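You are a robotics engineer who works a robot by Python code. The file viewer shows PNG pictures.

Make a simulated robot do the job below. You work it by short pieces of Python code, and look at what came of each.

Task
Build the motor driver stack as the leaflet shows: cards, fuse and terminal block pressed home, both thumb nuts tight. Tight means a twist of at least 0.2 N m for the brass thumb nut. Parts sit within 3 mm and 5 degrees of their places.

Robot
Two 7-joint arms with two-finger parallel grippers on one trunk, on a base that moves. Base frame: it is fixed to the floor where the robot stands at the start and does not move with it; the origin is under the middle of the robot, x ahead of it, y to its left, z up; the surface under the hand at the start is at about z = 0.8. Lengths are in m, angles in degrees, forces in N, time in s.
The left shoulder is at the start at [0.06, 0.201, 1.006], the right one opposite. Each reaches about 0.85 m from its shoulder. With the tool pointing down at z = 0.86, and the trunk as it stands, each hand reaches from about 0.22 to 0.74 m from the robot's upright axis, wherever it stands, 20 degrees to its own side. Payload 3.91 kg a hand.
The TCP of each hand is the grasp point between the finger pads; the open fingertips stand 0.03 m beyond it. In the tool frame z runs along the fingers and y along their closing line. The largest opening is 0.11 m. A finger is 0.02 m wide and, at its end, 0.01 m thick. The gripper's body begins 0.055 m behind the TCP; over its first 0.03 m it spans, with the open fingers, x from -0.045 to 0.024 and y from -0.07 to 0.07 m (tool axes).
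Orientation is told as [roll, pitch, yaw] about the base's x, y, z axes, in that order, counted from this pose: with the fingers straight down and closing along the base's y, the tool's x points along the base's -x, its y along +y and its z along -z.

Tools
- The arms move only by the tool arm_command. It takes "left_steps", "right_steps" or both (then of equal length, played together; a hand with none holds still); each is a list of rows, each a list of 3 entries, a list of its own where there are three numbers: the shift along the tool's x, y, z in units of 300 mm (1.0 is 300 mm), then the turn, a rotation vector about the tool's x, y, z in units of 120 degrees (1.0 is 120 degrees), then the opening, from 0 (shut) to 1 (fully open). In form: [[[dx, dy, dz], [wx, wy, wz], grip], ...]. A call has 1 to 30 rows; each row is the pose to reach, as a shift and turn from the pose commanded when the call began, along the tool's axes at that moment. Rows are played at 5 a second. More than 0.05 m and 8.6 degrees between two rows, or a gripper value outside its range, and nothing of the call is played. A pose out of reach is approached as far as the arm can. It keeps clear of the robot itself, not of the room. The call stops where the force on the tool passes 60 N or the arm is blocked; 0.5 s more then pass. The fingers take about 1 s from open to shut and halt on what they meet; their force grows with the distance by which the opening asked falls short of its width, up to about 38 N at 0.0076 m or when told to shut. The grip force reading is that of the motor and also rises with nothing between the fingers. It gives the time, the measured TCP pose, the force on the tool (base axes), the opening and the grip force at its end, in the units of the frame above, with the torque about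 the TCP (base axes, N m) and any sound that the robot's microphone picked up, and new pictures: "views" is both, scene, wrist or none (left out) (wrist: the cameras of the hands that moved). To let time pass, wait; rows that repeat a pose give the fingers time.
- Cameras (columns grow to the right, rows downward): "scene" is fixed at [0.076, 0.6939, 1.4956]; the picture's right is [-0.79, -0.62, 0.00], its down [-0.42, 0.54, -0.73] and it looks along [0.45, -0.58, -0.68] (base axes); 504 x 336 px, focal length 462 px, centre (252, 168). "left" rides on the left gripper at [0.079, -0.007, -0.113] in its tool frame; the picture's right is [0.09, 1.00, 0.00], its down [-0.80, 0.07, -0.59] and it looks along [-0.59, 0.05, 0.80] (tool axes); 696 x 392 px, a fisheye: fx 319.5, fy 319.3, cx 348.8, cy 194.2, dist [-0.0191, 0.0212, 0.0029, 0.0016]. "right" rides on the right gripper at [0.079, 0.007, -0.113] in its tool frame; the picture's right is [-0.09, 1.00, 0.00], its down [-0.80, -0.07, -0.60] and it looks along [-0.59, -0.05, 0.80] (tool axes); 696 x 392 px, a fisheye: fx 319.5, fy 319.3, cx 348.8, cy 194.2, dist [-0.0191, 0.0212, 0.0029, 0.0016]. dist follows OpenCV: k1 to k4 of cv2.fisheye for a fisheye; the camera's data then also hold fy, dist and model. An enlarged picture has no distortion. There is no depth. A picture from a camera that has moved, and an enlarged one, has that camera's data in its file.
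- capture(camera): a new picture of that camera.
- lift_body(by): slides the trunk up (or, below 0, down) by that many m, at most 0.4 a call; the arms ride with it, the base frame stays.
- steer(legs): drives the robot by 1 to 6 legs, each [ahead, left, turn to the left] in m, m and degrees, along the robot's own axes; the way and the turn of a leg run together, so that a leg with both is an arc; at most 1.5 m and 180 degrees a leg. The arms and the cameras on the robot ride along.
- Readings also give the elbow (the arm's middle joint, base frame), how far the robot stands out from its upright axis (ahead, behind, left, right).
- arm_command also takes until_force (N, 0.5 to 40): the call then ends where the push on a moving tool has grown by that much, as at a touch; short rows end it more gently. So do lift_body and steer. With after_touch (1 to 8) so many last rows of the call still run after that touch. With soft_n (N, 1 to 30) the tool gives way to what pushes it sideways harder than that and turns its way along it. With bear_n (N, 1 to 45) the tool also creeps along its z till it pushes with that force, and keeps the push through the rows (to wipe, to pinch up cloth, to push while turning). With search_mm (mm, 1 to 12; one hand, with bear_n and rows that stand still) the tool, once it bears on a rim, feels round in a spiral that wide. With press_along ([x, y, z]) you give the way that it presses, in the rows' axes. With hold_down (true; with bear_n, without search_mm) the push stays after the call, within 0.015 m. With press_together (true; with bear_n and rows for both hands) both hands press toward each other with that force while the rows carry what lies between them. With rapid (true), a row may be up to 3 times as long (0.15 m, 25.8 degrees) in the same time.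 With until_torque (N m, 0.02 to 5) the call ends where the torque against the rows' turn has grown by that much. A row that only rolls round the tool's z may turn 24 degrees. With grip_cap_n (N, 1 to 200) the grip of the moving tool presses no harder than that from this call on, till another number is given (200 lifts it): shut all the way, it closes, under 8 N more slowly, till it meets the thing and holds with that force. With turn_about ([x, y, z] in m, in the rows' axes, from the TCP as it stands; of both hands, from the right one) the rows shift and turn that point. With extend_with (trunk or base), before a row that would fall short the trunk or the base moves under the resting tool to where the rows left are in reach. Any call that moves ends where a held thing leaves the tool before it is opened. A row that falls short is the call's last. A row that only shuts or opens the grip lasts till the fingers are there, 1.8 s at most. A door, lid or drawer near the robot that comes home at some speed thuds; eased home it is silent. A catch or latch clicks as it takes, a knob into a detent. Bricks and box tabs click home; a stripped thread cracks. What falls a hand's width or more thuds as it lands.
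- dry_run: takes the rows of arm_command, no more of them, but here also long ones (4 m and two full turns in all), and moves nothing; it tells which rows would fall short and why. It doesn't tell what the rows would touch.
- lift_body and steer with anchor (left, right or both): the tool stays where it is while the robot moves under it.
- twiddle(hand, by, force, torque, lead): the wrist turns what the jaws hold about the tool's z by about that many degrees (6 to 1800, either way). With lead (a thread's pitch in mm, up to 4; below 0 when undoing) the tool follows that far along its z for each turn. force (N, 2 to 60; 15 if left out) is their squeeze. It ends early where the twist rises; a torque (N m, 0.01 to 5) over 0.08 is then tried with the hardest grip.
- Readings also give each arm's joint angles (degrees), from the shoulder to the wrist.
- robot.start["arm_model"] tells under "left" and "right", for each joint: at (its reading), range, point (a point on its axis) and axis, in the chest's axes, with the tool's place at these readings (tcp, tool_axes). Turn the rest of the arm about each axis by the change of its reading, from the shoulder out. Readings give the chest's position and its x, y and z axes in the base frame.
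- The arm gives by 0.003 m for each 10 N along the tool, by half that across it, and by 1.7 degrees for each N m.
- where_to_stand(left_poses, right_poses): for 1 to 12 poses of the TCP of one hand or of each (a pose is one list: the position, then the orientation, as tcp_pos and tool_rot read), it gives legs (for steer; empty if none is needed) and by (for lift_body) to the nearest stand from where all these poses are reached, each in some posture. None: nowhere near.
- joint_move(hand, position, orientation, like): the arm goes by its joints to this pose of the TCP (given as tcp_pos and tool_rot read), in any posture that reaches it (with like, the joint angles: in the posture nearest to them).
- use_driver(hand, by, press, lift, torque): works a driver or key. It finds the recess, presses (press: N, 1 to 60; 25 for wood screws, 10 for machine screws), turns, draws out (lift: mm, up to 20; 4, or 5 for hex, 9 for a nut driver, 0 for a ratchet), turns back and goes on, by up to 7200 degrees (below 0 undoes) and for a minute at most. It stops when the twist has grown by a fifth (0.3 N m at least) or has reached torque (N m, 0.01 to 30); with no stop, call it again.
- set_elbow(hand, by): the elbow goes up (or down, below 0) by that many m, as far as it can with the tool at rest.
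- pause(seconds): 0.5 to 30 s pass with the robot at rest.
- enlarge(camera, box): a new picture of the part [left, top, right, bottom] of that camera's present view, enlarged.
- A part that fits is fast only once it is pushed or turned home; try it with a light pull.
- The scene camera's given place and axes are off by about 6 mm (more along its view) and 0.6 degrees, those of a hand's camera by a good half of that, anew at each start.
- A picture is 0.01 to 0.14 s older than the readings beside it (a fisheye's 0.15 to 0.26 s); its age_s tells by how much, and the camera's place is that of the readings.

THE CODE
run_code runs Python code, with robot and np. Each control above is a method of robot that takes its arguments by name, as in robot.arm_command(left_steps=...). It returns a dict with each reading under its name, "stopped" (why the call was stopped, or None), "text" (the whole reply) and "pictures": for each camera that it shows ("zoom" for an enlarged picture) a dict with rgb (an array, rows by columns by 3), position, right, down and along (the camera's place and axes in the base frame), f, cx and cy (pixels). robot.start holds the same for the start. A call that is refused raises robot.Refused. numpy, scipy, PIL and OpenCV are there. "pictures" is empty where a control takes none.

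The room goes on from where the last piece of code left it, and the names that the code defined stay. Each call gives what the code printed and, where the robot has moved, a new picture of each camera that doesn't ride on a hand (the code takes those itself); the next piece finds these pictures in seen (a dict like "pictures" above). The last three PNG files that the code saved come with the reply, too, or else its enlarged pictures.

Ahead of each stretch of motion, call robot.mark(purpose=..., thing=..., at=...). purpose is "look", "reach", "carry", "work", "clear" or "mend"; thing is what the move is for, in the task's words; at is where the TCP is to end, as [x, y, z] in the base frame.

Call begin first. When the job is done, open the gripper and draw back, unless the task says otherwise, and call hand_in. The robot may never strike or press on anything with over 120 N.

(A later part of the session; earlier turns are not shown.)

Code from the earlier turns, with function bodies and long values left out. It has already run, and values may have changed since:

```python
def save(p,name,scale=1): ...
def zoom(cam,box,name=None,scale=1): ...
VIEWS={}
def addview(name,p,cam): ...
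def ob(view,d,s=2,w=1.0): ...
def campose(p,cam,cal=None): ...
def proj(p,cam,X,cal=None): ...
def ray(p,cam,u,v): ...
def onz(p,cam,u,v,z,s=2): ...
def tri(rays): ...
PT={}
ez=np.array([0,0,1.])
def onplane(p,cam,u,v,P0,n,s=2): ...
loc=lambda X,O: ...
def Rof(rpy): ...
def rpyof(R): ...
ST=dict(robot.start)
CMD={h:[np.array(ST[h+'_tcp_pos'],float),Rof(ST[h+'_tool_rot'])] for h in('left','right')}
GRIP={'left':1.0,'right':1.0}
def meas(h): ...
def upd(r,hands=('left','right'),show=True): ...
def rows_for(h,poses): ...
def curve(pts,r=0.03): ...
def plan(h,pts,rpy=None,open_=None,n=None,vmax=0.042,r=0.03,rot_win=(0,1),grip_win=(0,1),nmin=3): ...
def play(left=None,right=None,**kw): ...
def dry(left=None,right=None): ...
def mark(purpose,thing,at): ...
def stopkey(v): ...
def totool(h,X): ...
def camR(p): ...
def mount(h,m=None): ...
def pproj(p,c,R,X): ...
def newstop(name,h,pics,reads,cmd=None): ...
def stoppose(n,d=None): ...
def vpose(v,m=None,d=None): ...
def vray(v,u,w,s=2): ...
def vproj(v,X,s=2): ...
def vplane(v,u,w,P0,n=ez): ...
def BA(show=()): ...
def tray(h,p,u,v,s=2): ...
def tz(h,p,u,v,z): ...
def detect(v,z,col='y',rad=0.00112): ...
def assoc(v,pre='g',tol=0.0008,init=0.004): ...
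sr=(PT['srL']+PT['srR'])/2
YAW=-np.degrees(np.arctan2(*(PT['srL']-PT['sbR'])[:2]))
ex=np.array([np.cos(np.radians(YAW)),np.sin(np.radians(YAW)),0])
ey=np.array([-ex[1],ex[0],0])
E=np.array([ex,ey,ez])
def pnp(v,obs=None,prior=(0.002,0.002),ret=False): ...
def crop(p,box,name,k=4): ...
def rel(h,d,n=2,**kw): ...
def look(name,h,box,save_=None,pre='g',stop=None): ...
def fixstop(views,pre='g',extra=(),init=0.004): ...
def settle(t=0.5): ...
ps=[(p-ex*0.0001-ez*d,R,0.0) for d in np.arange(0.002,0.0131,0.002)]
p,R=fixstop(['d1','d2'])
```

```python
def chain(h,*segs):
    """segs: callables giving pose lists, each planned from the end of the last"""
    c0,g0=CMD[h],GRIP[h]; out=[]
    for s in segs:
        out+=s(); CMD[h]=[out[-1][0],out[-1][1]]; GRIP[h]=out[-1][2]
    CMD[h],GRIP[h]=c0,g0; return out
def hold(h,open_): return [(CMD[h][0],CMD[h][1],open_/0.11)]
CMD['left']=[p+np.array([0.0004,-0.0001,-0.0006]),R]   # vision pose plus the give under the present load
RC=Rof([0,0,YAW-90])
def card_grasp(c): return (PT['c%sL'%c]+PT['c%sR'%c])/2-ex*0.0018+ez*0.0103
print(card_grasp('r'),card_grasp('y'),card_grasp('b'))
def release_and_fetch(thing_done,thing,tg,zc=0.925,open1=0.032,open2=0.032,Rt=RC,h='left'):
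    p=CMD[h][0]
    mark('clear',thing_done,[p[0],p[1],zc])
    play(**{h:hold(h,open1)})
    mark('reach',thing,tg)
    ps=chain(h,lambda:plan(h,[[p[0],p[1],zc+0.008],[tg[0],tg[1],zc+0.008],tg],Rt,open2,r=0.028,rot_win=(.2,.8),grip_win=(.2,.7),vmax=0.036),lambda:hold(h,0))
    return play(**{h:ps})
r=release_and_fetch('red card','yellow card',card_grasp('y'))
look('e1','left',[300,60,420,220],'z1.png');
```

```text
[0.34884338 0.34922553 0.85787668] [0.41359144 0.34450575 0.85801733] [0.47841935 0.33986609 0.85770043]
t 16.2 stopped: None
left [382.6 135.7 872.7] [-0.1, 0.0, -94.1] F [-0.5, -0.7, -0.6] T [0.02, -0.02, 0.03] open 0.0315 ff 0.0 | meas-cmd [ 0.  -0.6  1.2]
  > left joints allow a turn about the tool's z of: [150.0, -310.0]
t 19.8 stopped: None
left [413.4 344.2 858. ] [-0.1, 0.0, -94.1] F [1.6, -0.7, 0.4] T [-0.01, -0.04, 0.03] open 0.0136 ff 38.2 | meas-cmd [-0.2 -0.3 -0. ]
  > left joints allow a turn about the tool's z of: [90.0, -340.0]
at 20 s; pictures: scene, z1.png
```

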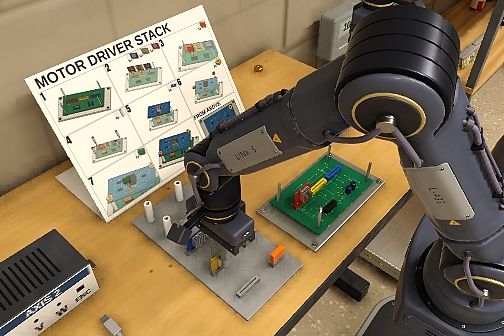

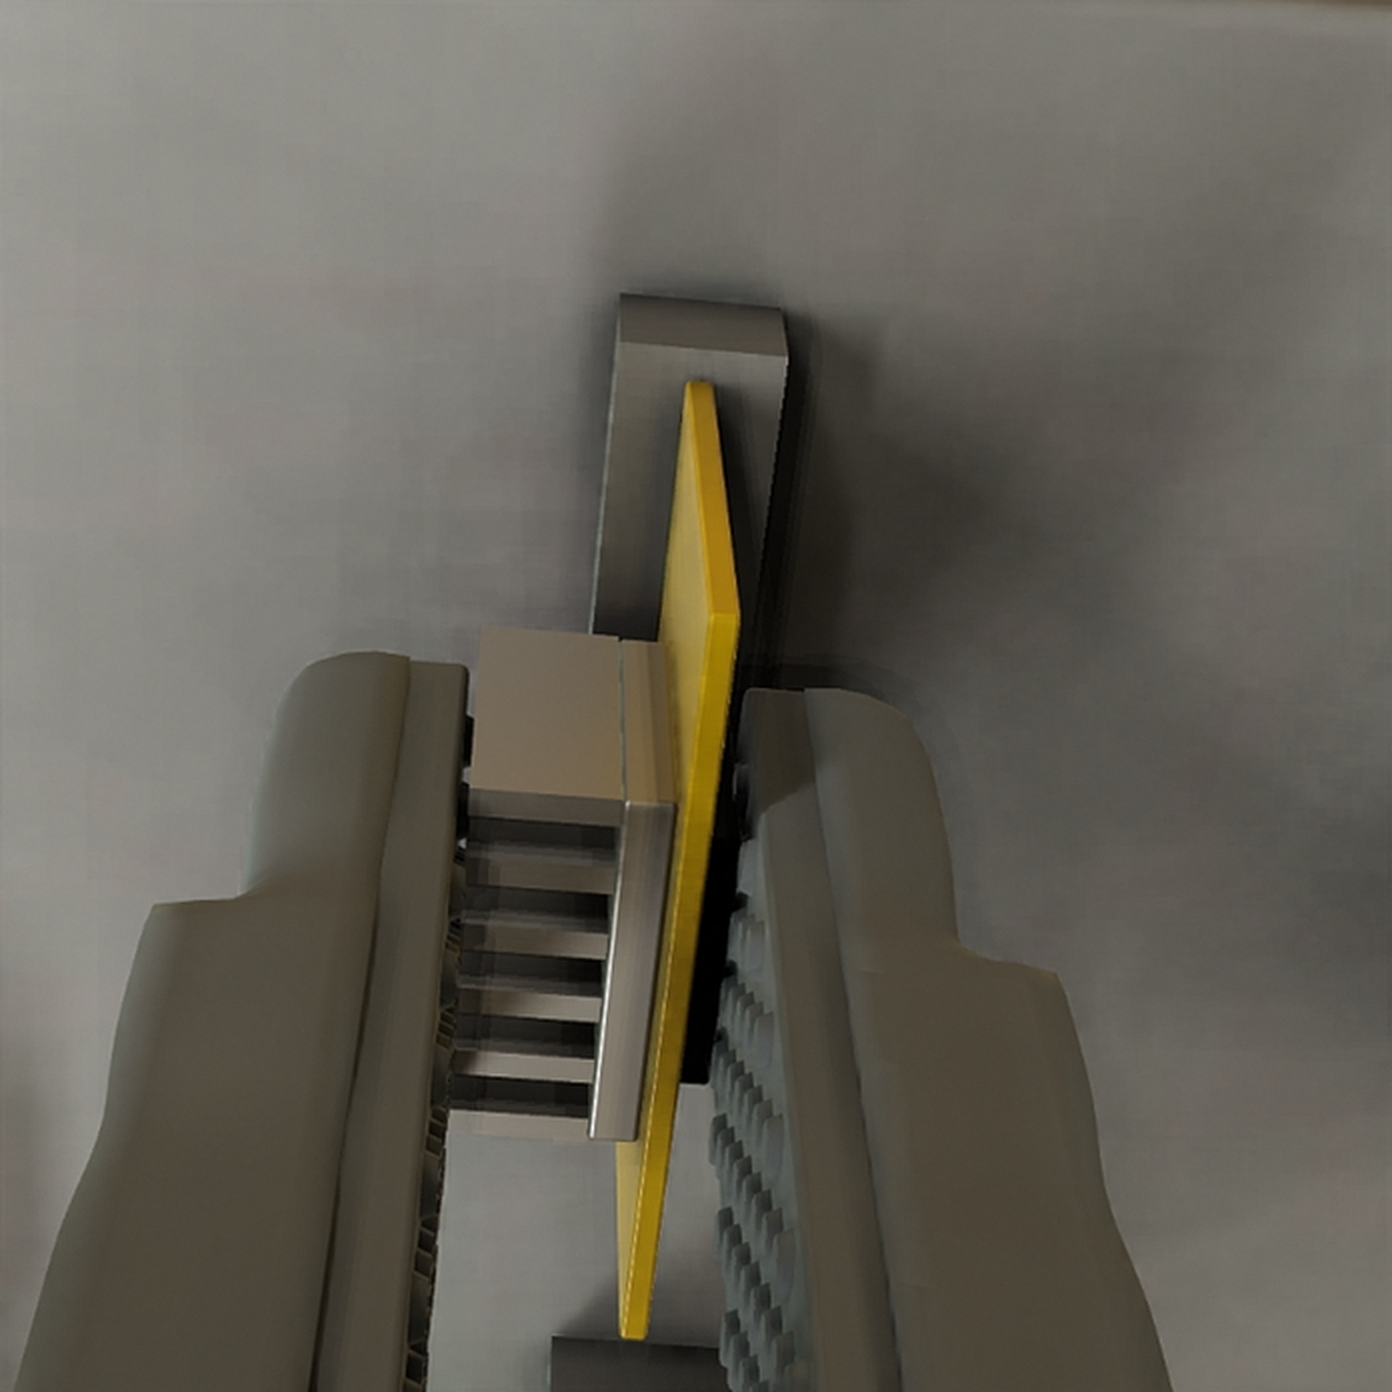

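```python
def carry(thing,hov,zc=0.945,lift=0.012,Rt=None,h='left',r=0.028):
    p=CMD[h][0]; mark('carry',thing,hov)
    ps=chain(h,lambda:plan(h,[p+ez*lift],n=2),lambda:plan(h,[[p[0],p[1],zc],[hov[0],hov[1],zc],hov],Rt,r=r,vmax=0.036,rot_win=(.15,.8)))
    r_=play(**{h:ps}); settle(); return r_
def slot(c): return (PT['s%sL'%c]+PT['s%sR'%c])/2
hov=slot('y')-ex*0.004+ey*0.0005; hov[2]=0.8835
carry('yellow card',hov)
look('d1','left',[320,50,400,150],'z1.png'); look('d2','left',[200,20,500,240],stop='d1'); p,R=fixstop(['d1','d2'])
look('d3','scene',[280,158,364,214],'z2.png');
```

```text
t 23.7 stopped: None
left [379.4  81.9 885.5] [-0.2, 0.0, -94.0] F [0.1, 0.2, -0.4] T [-0.03, 0.01, 0.0] open 0.0136 ff 37.7 | meas-cmd [ 1. -0.  2.]
  > left joints allow a turn about the tool's z of: [150.0, -300.0]
d1 42 rms 0.66 tcp [377.86  81.61 884.88] [ -0.06  -0.01 -94.04] cmd-true [ 0.56  0.31 -1.38]
at 24 s; pictures: scene, z1.png, z2.png
```

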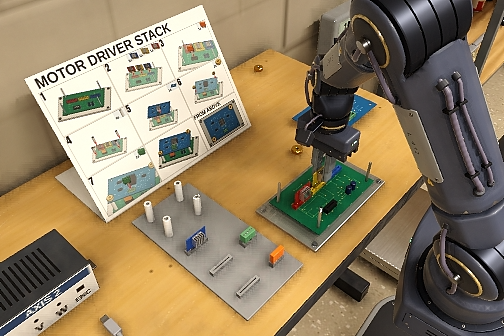

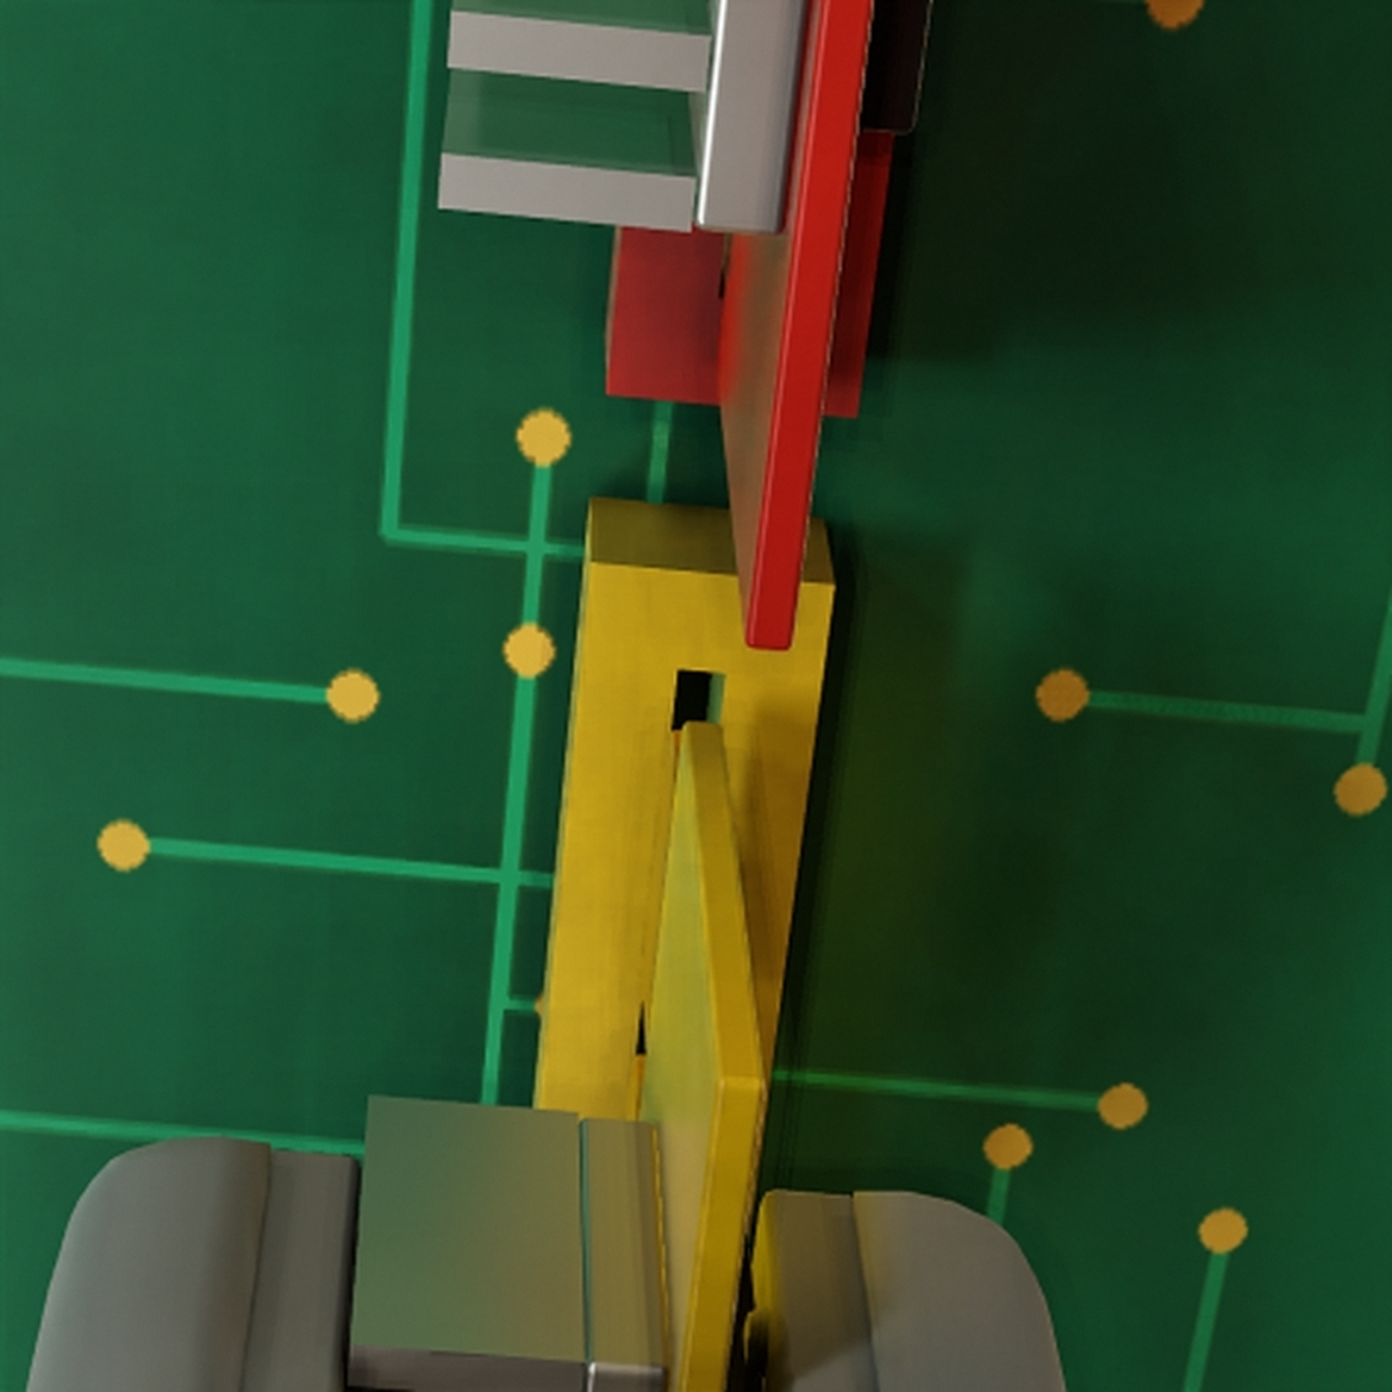

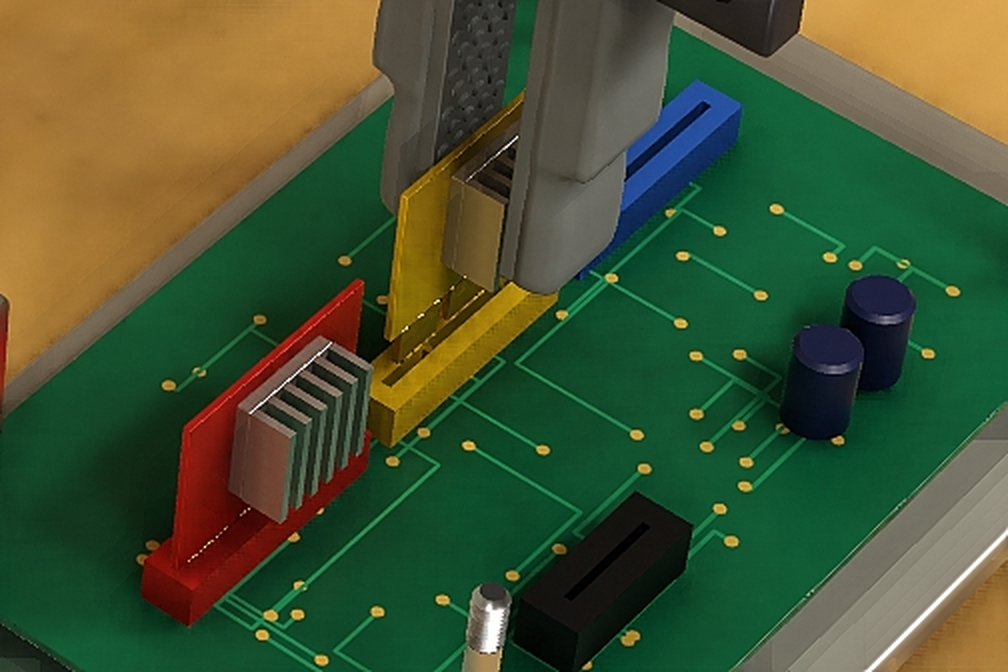

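```python
def card_err(c,sh,slot_end):
    p,R=stoppose('d1'); S=slot(c)
    se=vplane('d1',*slot_end,S[2]); s=vplane('d1',*sh,p[2]-.0113-.032)
    e=E@(s-se)-np.array([0,0.00275,0]); print('slot end',loc(se,S),'shoulder',loc(s,S),'err',np.round(e*1000,2)); return e
e=card_err('y',(704,723),(701,672))
def insert(thing,e,gap,depth=0.008,F=10,h='left',over=0.004):
    p,R=CMD[h]; q=p-ex*e[0]-ey*e[1]
    mark('work',thing,q-ez*(gap+depth))
    ds=[max(gap-0.003,0.0003)]; ds+=list(np.arange(ds[0]+0.001,gap+depth+over,0.002))
    r=play(**{h:[(q-ez*d,R,GRIP[h]) for d in ds]},until_force=F); return r
r=insert('yellow card',e,e[2]-0.008)
settle(); print(ST['left_mean force'])
look('d1','left',[320,50,400,150]); look('d2','left',[200,20,500,240],stop='d1'); p,R=fixstop(['d1','d2'])
look('d3','scene',[280,158,364,214],'z2.png');
```

```text
slot end [ 0.  20.3  0. ] shoulder [-0.4 22.6 12.9] err [-0.48 -0.39 12.92]
t 26.1 stopped: None
left [378.7  82.7 871.7] [0.1, 0.1, -94.0] F [-3.4, -1.4, 7.3] T [0.02, -0.16, 0.0] open 0.0136 ff 38.2 | meas-cmd [-0.2  0.4  3.1]
  > left joints allow a turn about the tool's z of: [150.0, -300.0]
  > heard: snap
[-2.07, -1.66, 7.71]
d1 38 rms 0.56 tcp [378.17  82.05 872.45] [  0.18  -0.01 -94.05] cmd-true [ 0.77  0.22 -3.87]
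at 27 s; pictures: scene, z2.png
```

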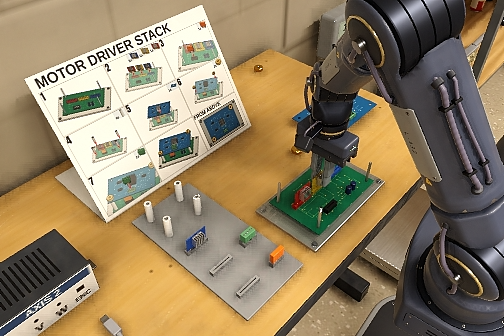

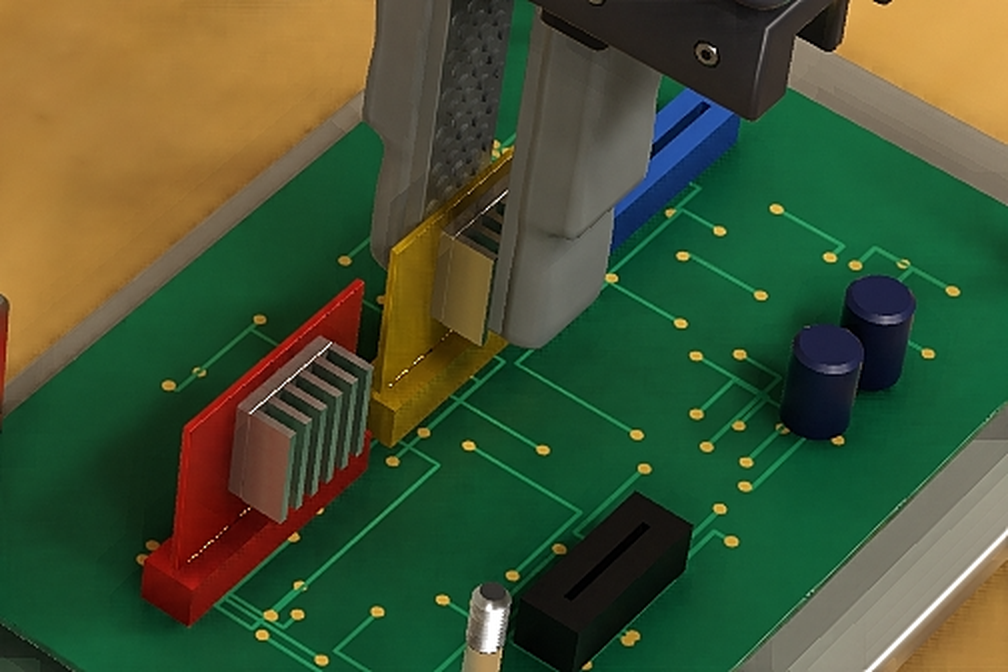

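```python
r=release_and_fetch('yellow card','blue card',card_grasp('b'))
look('e1','left',[300,60,420,220],'z1.png');
assert 0.012<ST['left_opening']<0.015
hov=slot('b')-ex*0.0035+ey*0.0009; hov[2]=0.8825
carry('blue card',hov)
look('d1','left',[320,50,400,150],'z2.png'); look('d2','left',[200,20,500,240],stop='d1'); p,R=fixstop(['d1','d2'])
look('d3','scene',[280,152,364,208],'z3.png');
```

```text
t 28.2 stopped: None
left [378.5  81.9 874.4] [0.0, 0.0, -94.0] F [-0.4, -0.4, 0.3] T [0.0, -0.03, 0.04] open 0.0317 ff 0.0 | meas-cmd [-0.4 -0.4  5.8]
  > left joints allow a turn about the tool's z of: [150.0, -300.0]
t 32.5 stopped: None
left [479.5 340.3 859.7] [-0.1, -0.2, -94.2] F [-0.4, -1.1, 0.9] T [-0.02, -0.02, 0.01] open 0.0135 ff 37.7 | meas-cmd [1.1 0.4 2. ]
  > left joints allow a turn about the tool's z of: [90.0, -330.0]
t 36.7 stopped: None
left [375.6  28.2 884.6] [-0.1, -0.2, -94.2] F [-0.4, -0.1, -0.5] T [0.0, -0.04, 0.02] open 0.0135 ff 38.1 | meas-cmd [0.6 0.6 2.1]
  > left joints allow a turn about the tool's z of: [160.0, -290.0]
d1 42 rms 0.79 tcp [375.39  28.13 883.47] [ -0.08  -0.12 -94.08] cmd-true [-0.39 -0.57 -0.97]
at 37 s; pictures: scene, z1.png, z2.png, z3.png
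```

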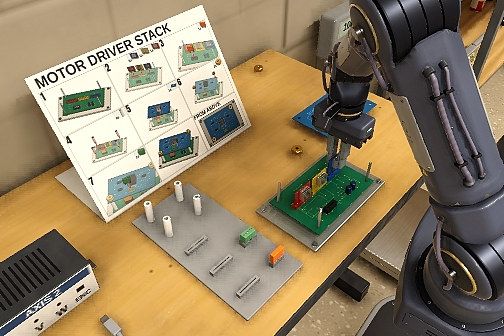

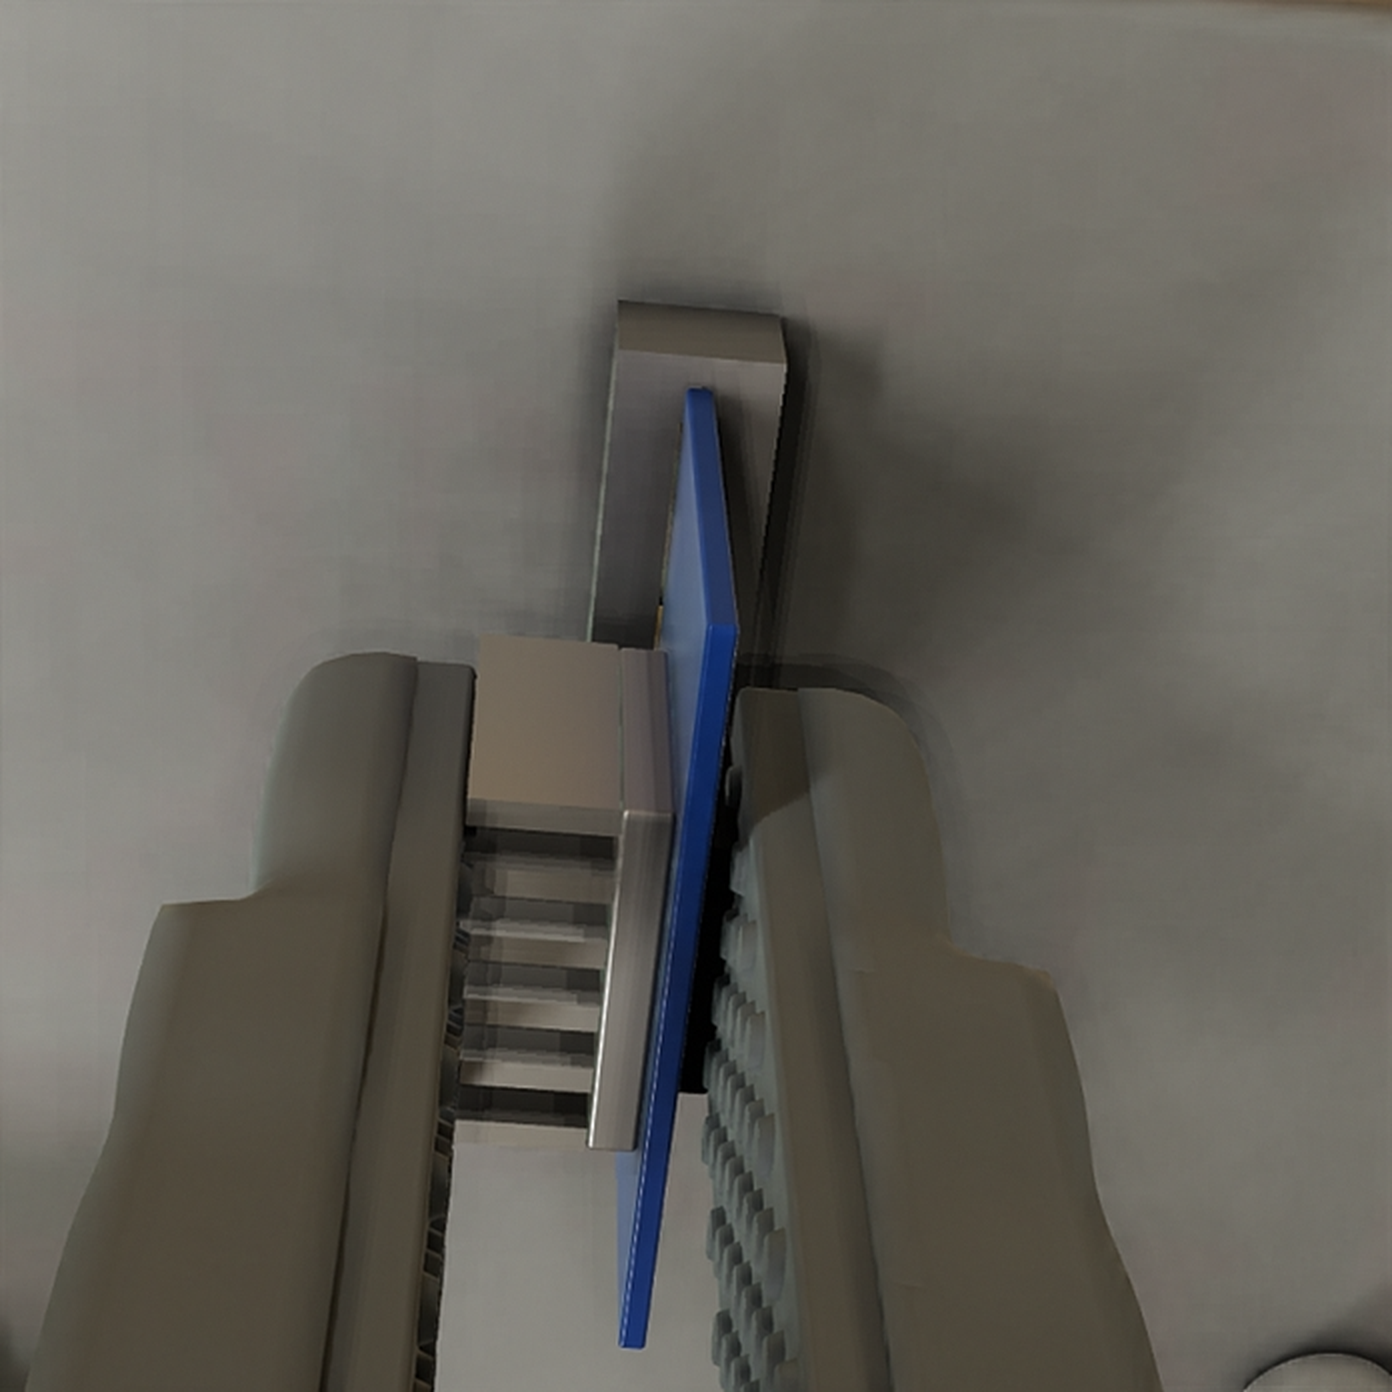

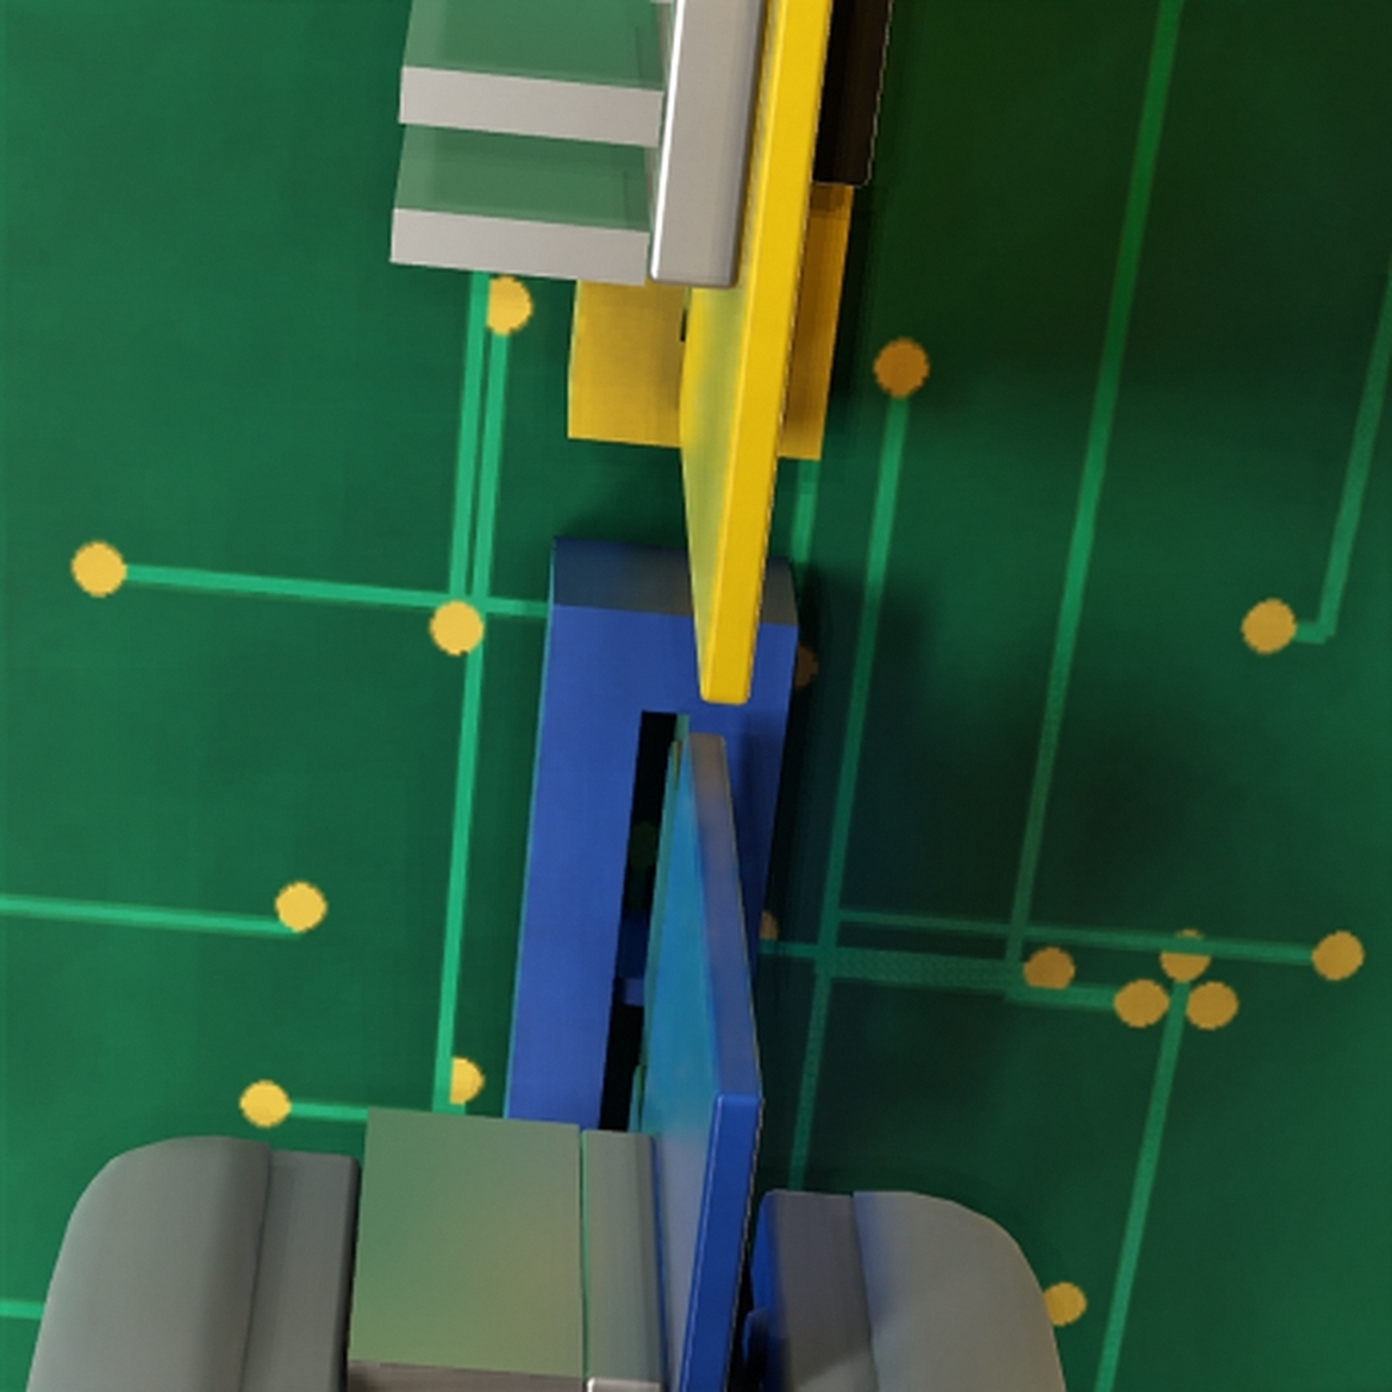

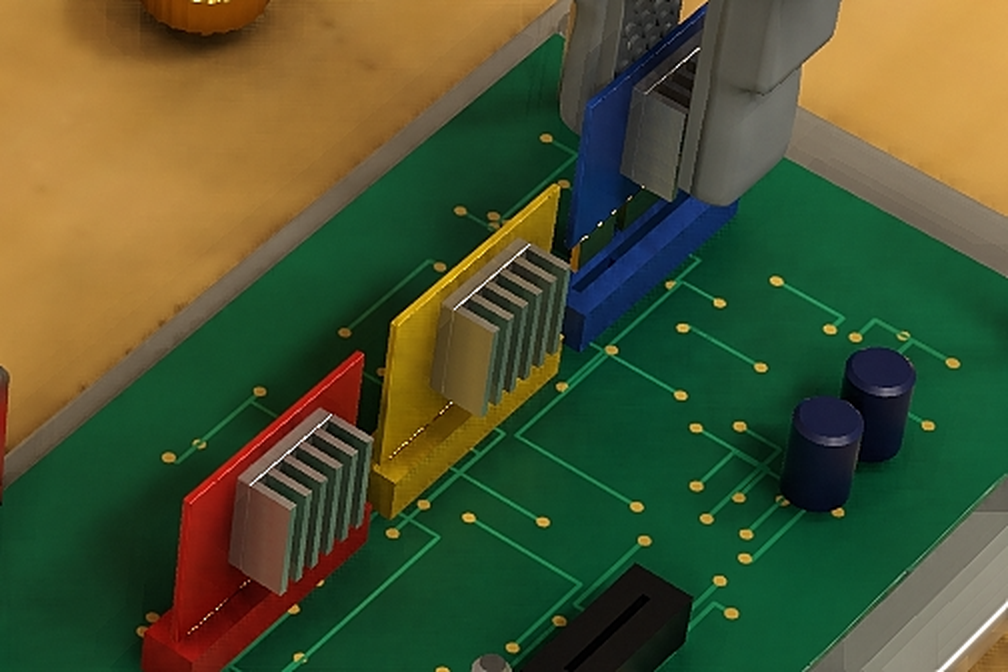

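```python
e=card_err('b',(707,734),(666,713))
r=insert('blue card',e,e[2]-0.008)
settle(); print(ST['left_mean force'])
look('d1','left',[320,50,400,150]); look('d2','left',[200,20,500,240],stop='d1'); p,R=fixstop(['d1','d2'])
look('d3','scene',[280,152,364,208],'z2.png');
look('d4','scene',[235,220,319,276],'z3.png');
```

```text
slot end [ 0.1 20.2  0. ] shoulder [ 1.1 23.5 11.5] err [ 1.01  0.57 11.52]
t 39.1 stopped: None
left [375.   26.6 872.9] [0.1, -0.1, -94.0] F [1.5, 1.7, 3.5] T [-0.02, -0.11, 0.0] open 0.0135 ff 37.4 | meas-cmd [ 1.1 -0.5  3.9]
  > left joints allow a turn about the tool's z of: [160.0, -290.0]
  > heard: snap
[1.65, 1.12, 4.39]
d1 40 rms 0.80 tcp [374.21  27.41 871.83] [  0.19  -0.03 -94.08] cmd-true [-0.26 -0.34 -2.85]
at 40 s; pictures: scene, z2.png, z3.png
```

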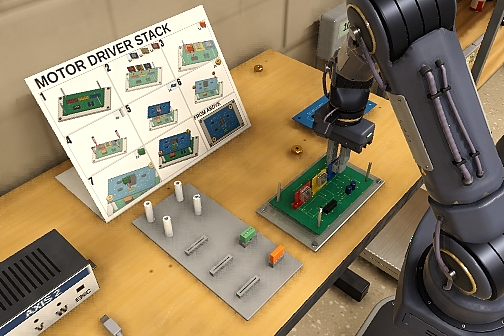

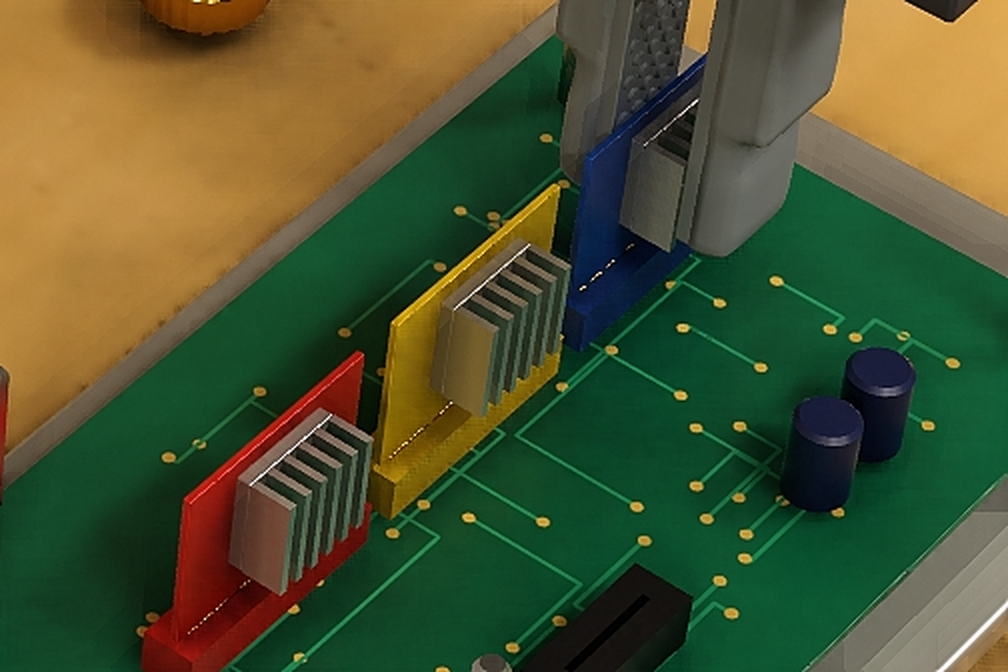

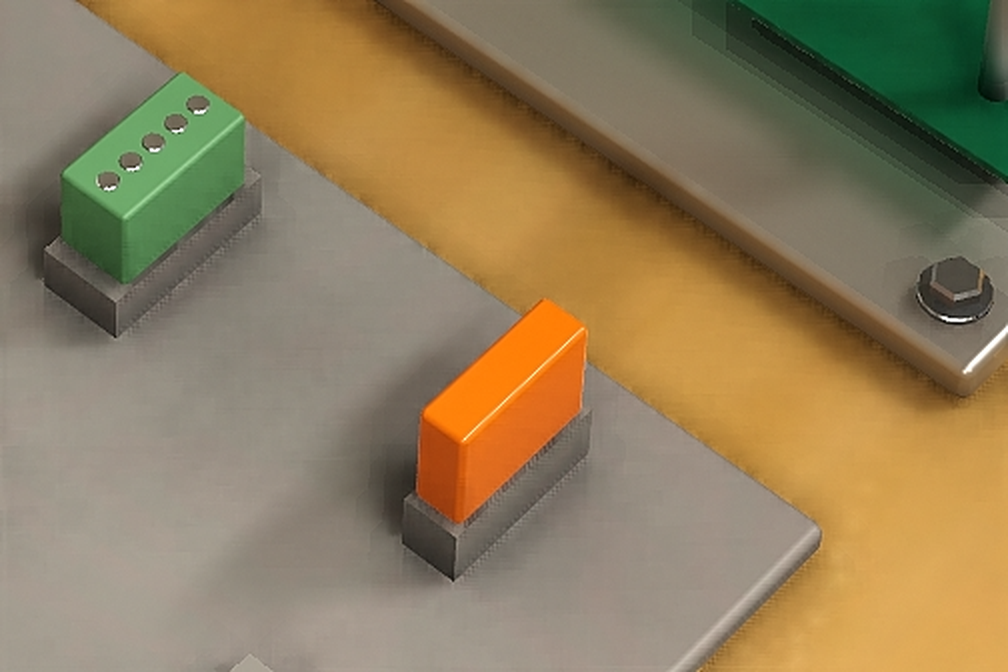

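```python
for n in ['fNR','fNL','fFR','fFL','t1','t5','s1','s2','s3','s4','sfL','sfR','nut1','nut2']: print(n,np.round(PT[n]*1000,1))
cs=[tri([vray('zl3',*a),vray('d4',*b)]) for a,b in [((121,245),(586,329)),((431,302),(464,442)),((427,415),(421,412)),((121,357),(544,299))]]
print(np.round(np.array(cs)*1000,1)); fc=np.mean(cs,0); print(fc)
print('bottom',loc(vplane('d4',458,523,fc+ey*.0145,ey),fc),'nest',loc(vplane('d4',455,537,fc+ey*.0165,ey),fc),loc(vplane('d4',403,503,fc+ey*.0165,ey),fc))
print([loc(vplane('a3',u,v,fc[2]),fc) for u,v in [(695,1328),(799,1333)]],[loc(vplane('a1',u,v,fc[2]),fc) for u,v in [(289,1121),(364,1126),(265,1320),(339,1325)]])
```

```text
fNR [342.4 259.9 837.4]
fNL [344.3 288.7 836.8]
fFR [350.6 259.7 836.8]
fFL [352.4 288.6 836.5]
t1 [416.3 258.9 831.5]
t5 [417.8 279.2 831.7]
s1 [537.5 275.3 852.1]
s2 [542.9 350.1 852.1]
s3 [592.3 271.3 852.3]
s4 [597.5 346.1 852.5]
sfL [333.6 126.  830.7]
sfR [332.  104.  830.7]
nut1 [490.3  -5.  812.4]
nut2 [ 773.4 -229.7  818.1]
[[342.3 260.5 836.9]
 [344.  288.9 838. ]
 [352.5 288.  837.1]
 [350.6 259.6 836.5]]
[0.34733461 0.27424641 0.83711657]
bottom [ -4.2  14.5 -18.8] nest [ -5.4  16.5 -19.1] [  4.6  16.5 -20.1]
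[array([-3.6, 13.6,  0. ]), array([ 4.5, 13.9,  0. ])] [array([-4., 14.,  0.]), array([ 4., 14.,  0.]), array([ -4.3, -14.5,   0. ]), array([  4.3, -14.4,   0. ])]
at 40 s; pictures: none, as the robot has not moved
```

```python
tg=fc+ez*0.015+np.array([-0.0005,-0.0009,-0.0005])
r=release_and_fetch('blue card','fuse',tg,open2=0.026)
settle()
look('e1','left',[300,60,420,220],'z1.png');
```

```text
t 41.2 stopped: None
left [372.8  27.  871.6] [0.1, -0.1, -94.1] F [0.3, 0.2, -0.3] T [0.0, 0.01, 0.03] open 0.0315 ff 0.1 | meas-cmd [-1.1 -0.1  2.6]
  > left joints allow a turn about the tool's z of: [160.0, -290.0]
t 45.3 stopped: None
left [346.7 273.4 852.1] [0.0, -0.3, -94.1] F [1.5, -0.3, 0.2] T [-0.02, -0.05, 0.01] open 0.0078 ff 37.4 | meas-cmd [-0.1  0.1  0.5]
  > left joints allow a turn about the tool's z of: [100.0, -340.0]
at 46 s; pictures: scene, z1.png
```

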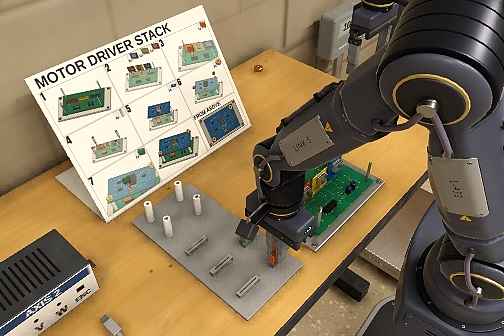

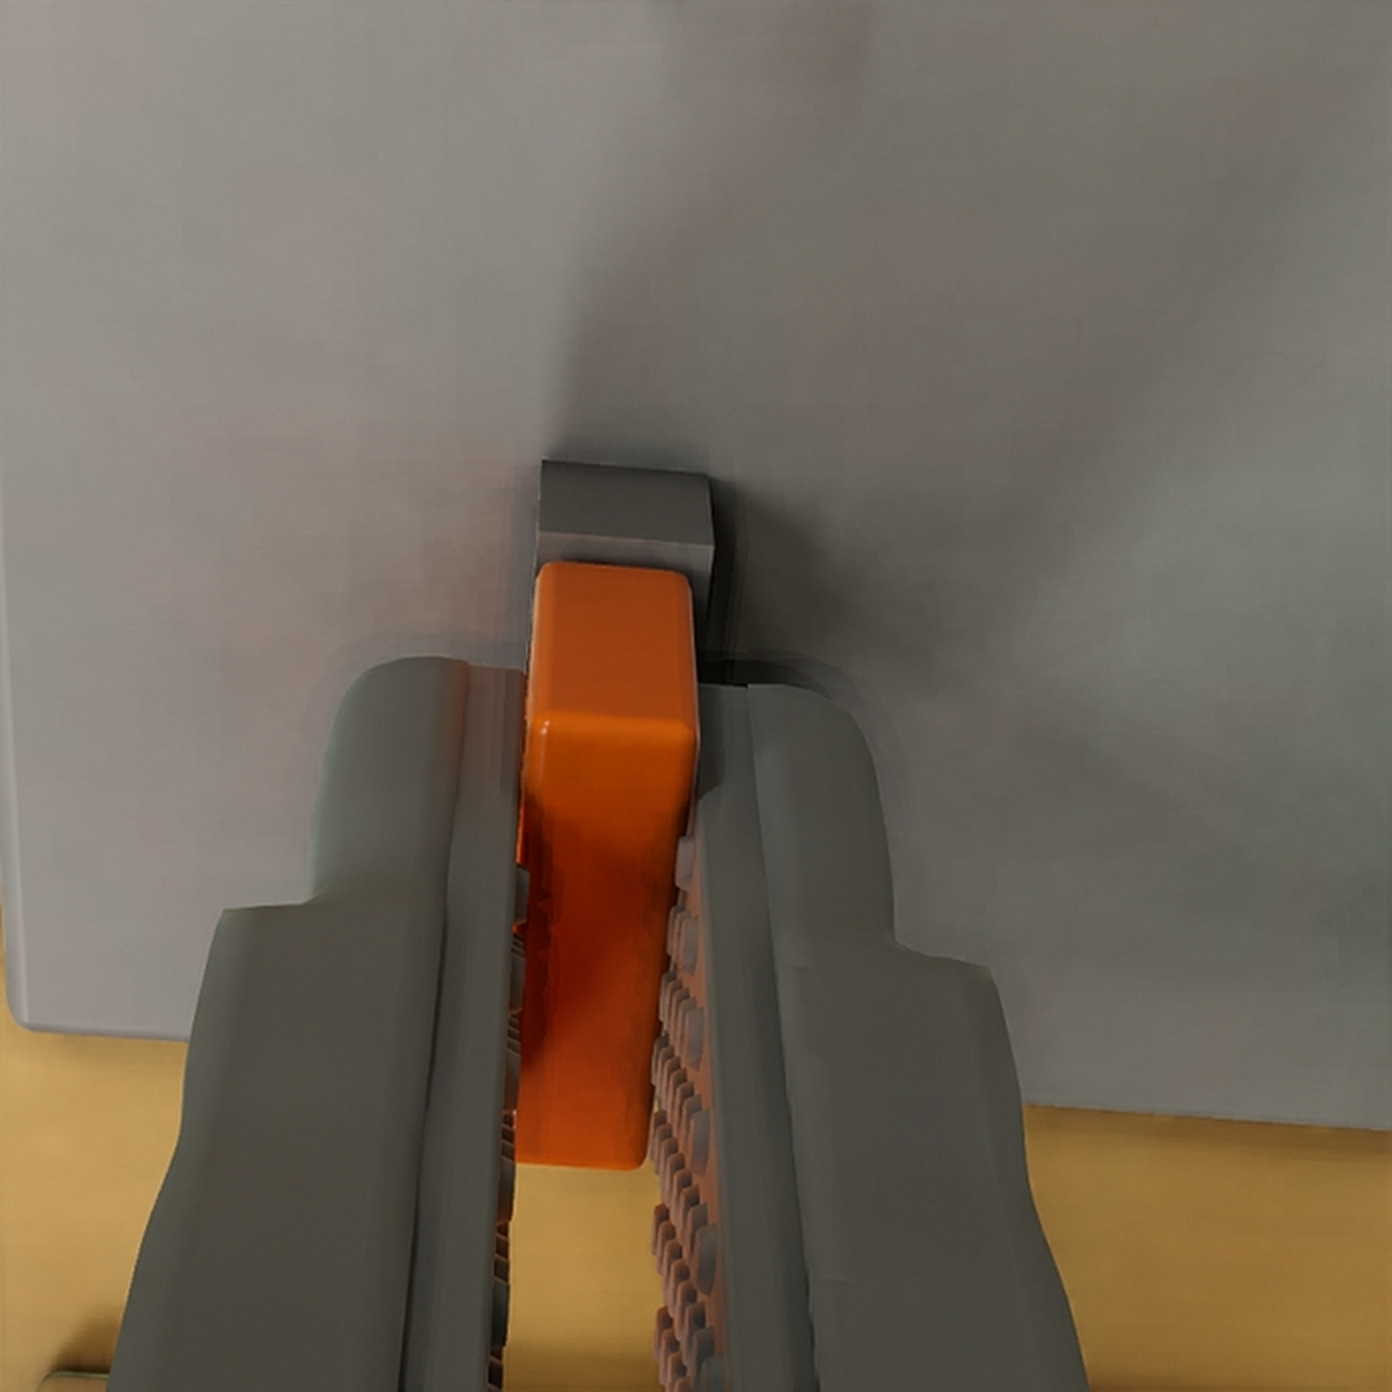

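```python
hov=slot('f')+np.array([-0.0005,-0.0006,0]); hov[2]=0.8785
carry('fuse',hov,zc=0.94)
look('d1','left',[310,70,400,200],'z1.png'); look('d2','left',[220,20,560,240],stop='d1'); p,R=fixstop(['d1','d2'])
look('d3','scene',[288,175,372,231],'z2.png');
look('d5','right',[560,0,676,60],'z3.png',stop='R1');
```

```text
t 48.8 stopped: None
left [332.5 114.3 880.4] [-0.1, -0.3, -94.0] F [0.0, -0.5, 0.5] T [-0.03, -0.02, 0.02] open 0.0078 ff 37.9 | meas-cmd [ 0.2 -0.1  1.9]
  > left joints allow a turn about the tool's z of: [160.0, -310.0]
d1 34 rms 0.46 tcp [331.62 114.16 878.83] [ -0.04  -0.27 -94.09] cmd-true [ 0.65  0.22 -0.33]
at 49 s; pictures: scene, z1.png, z2.png, z3.png
```

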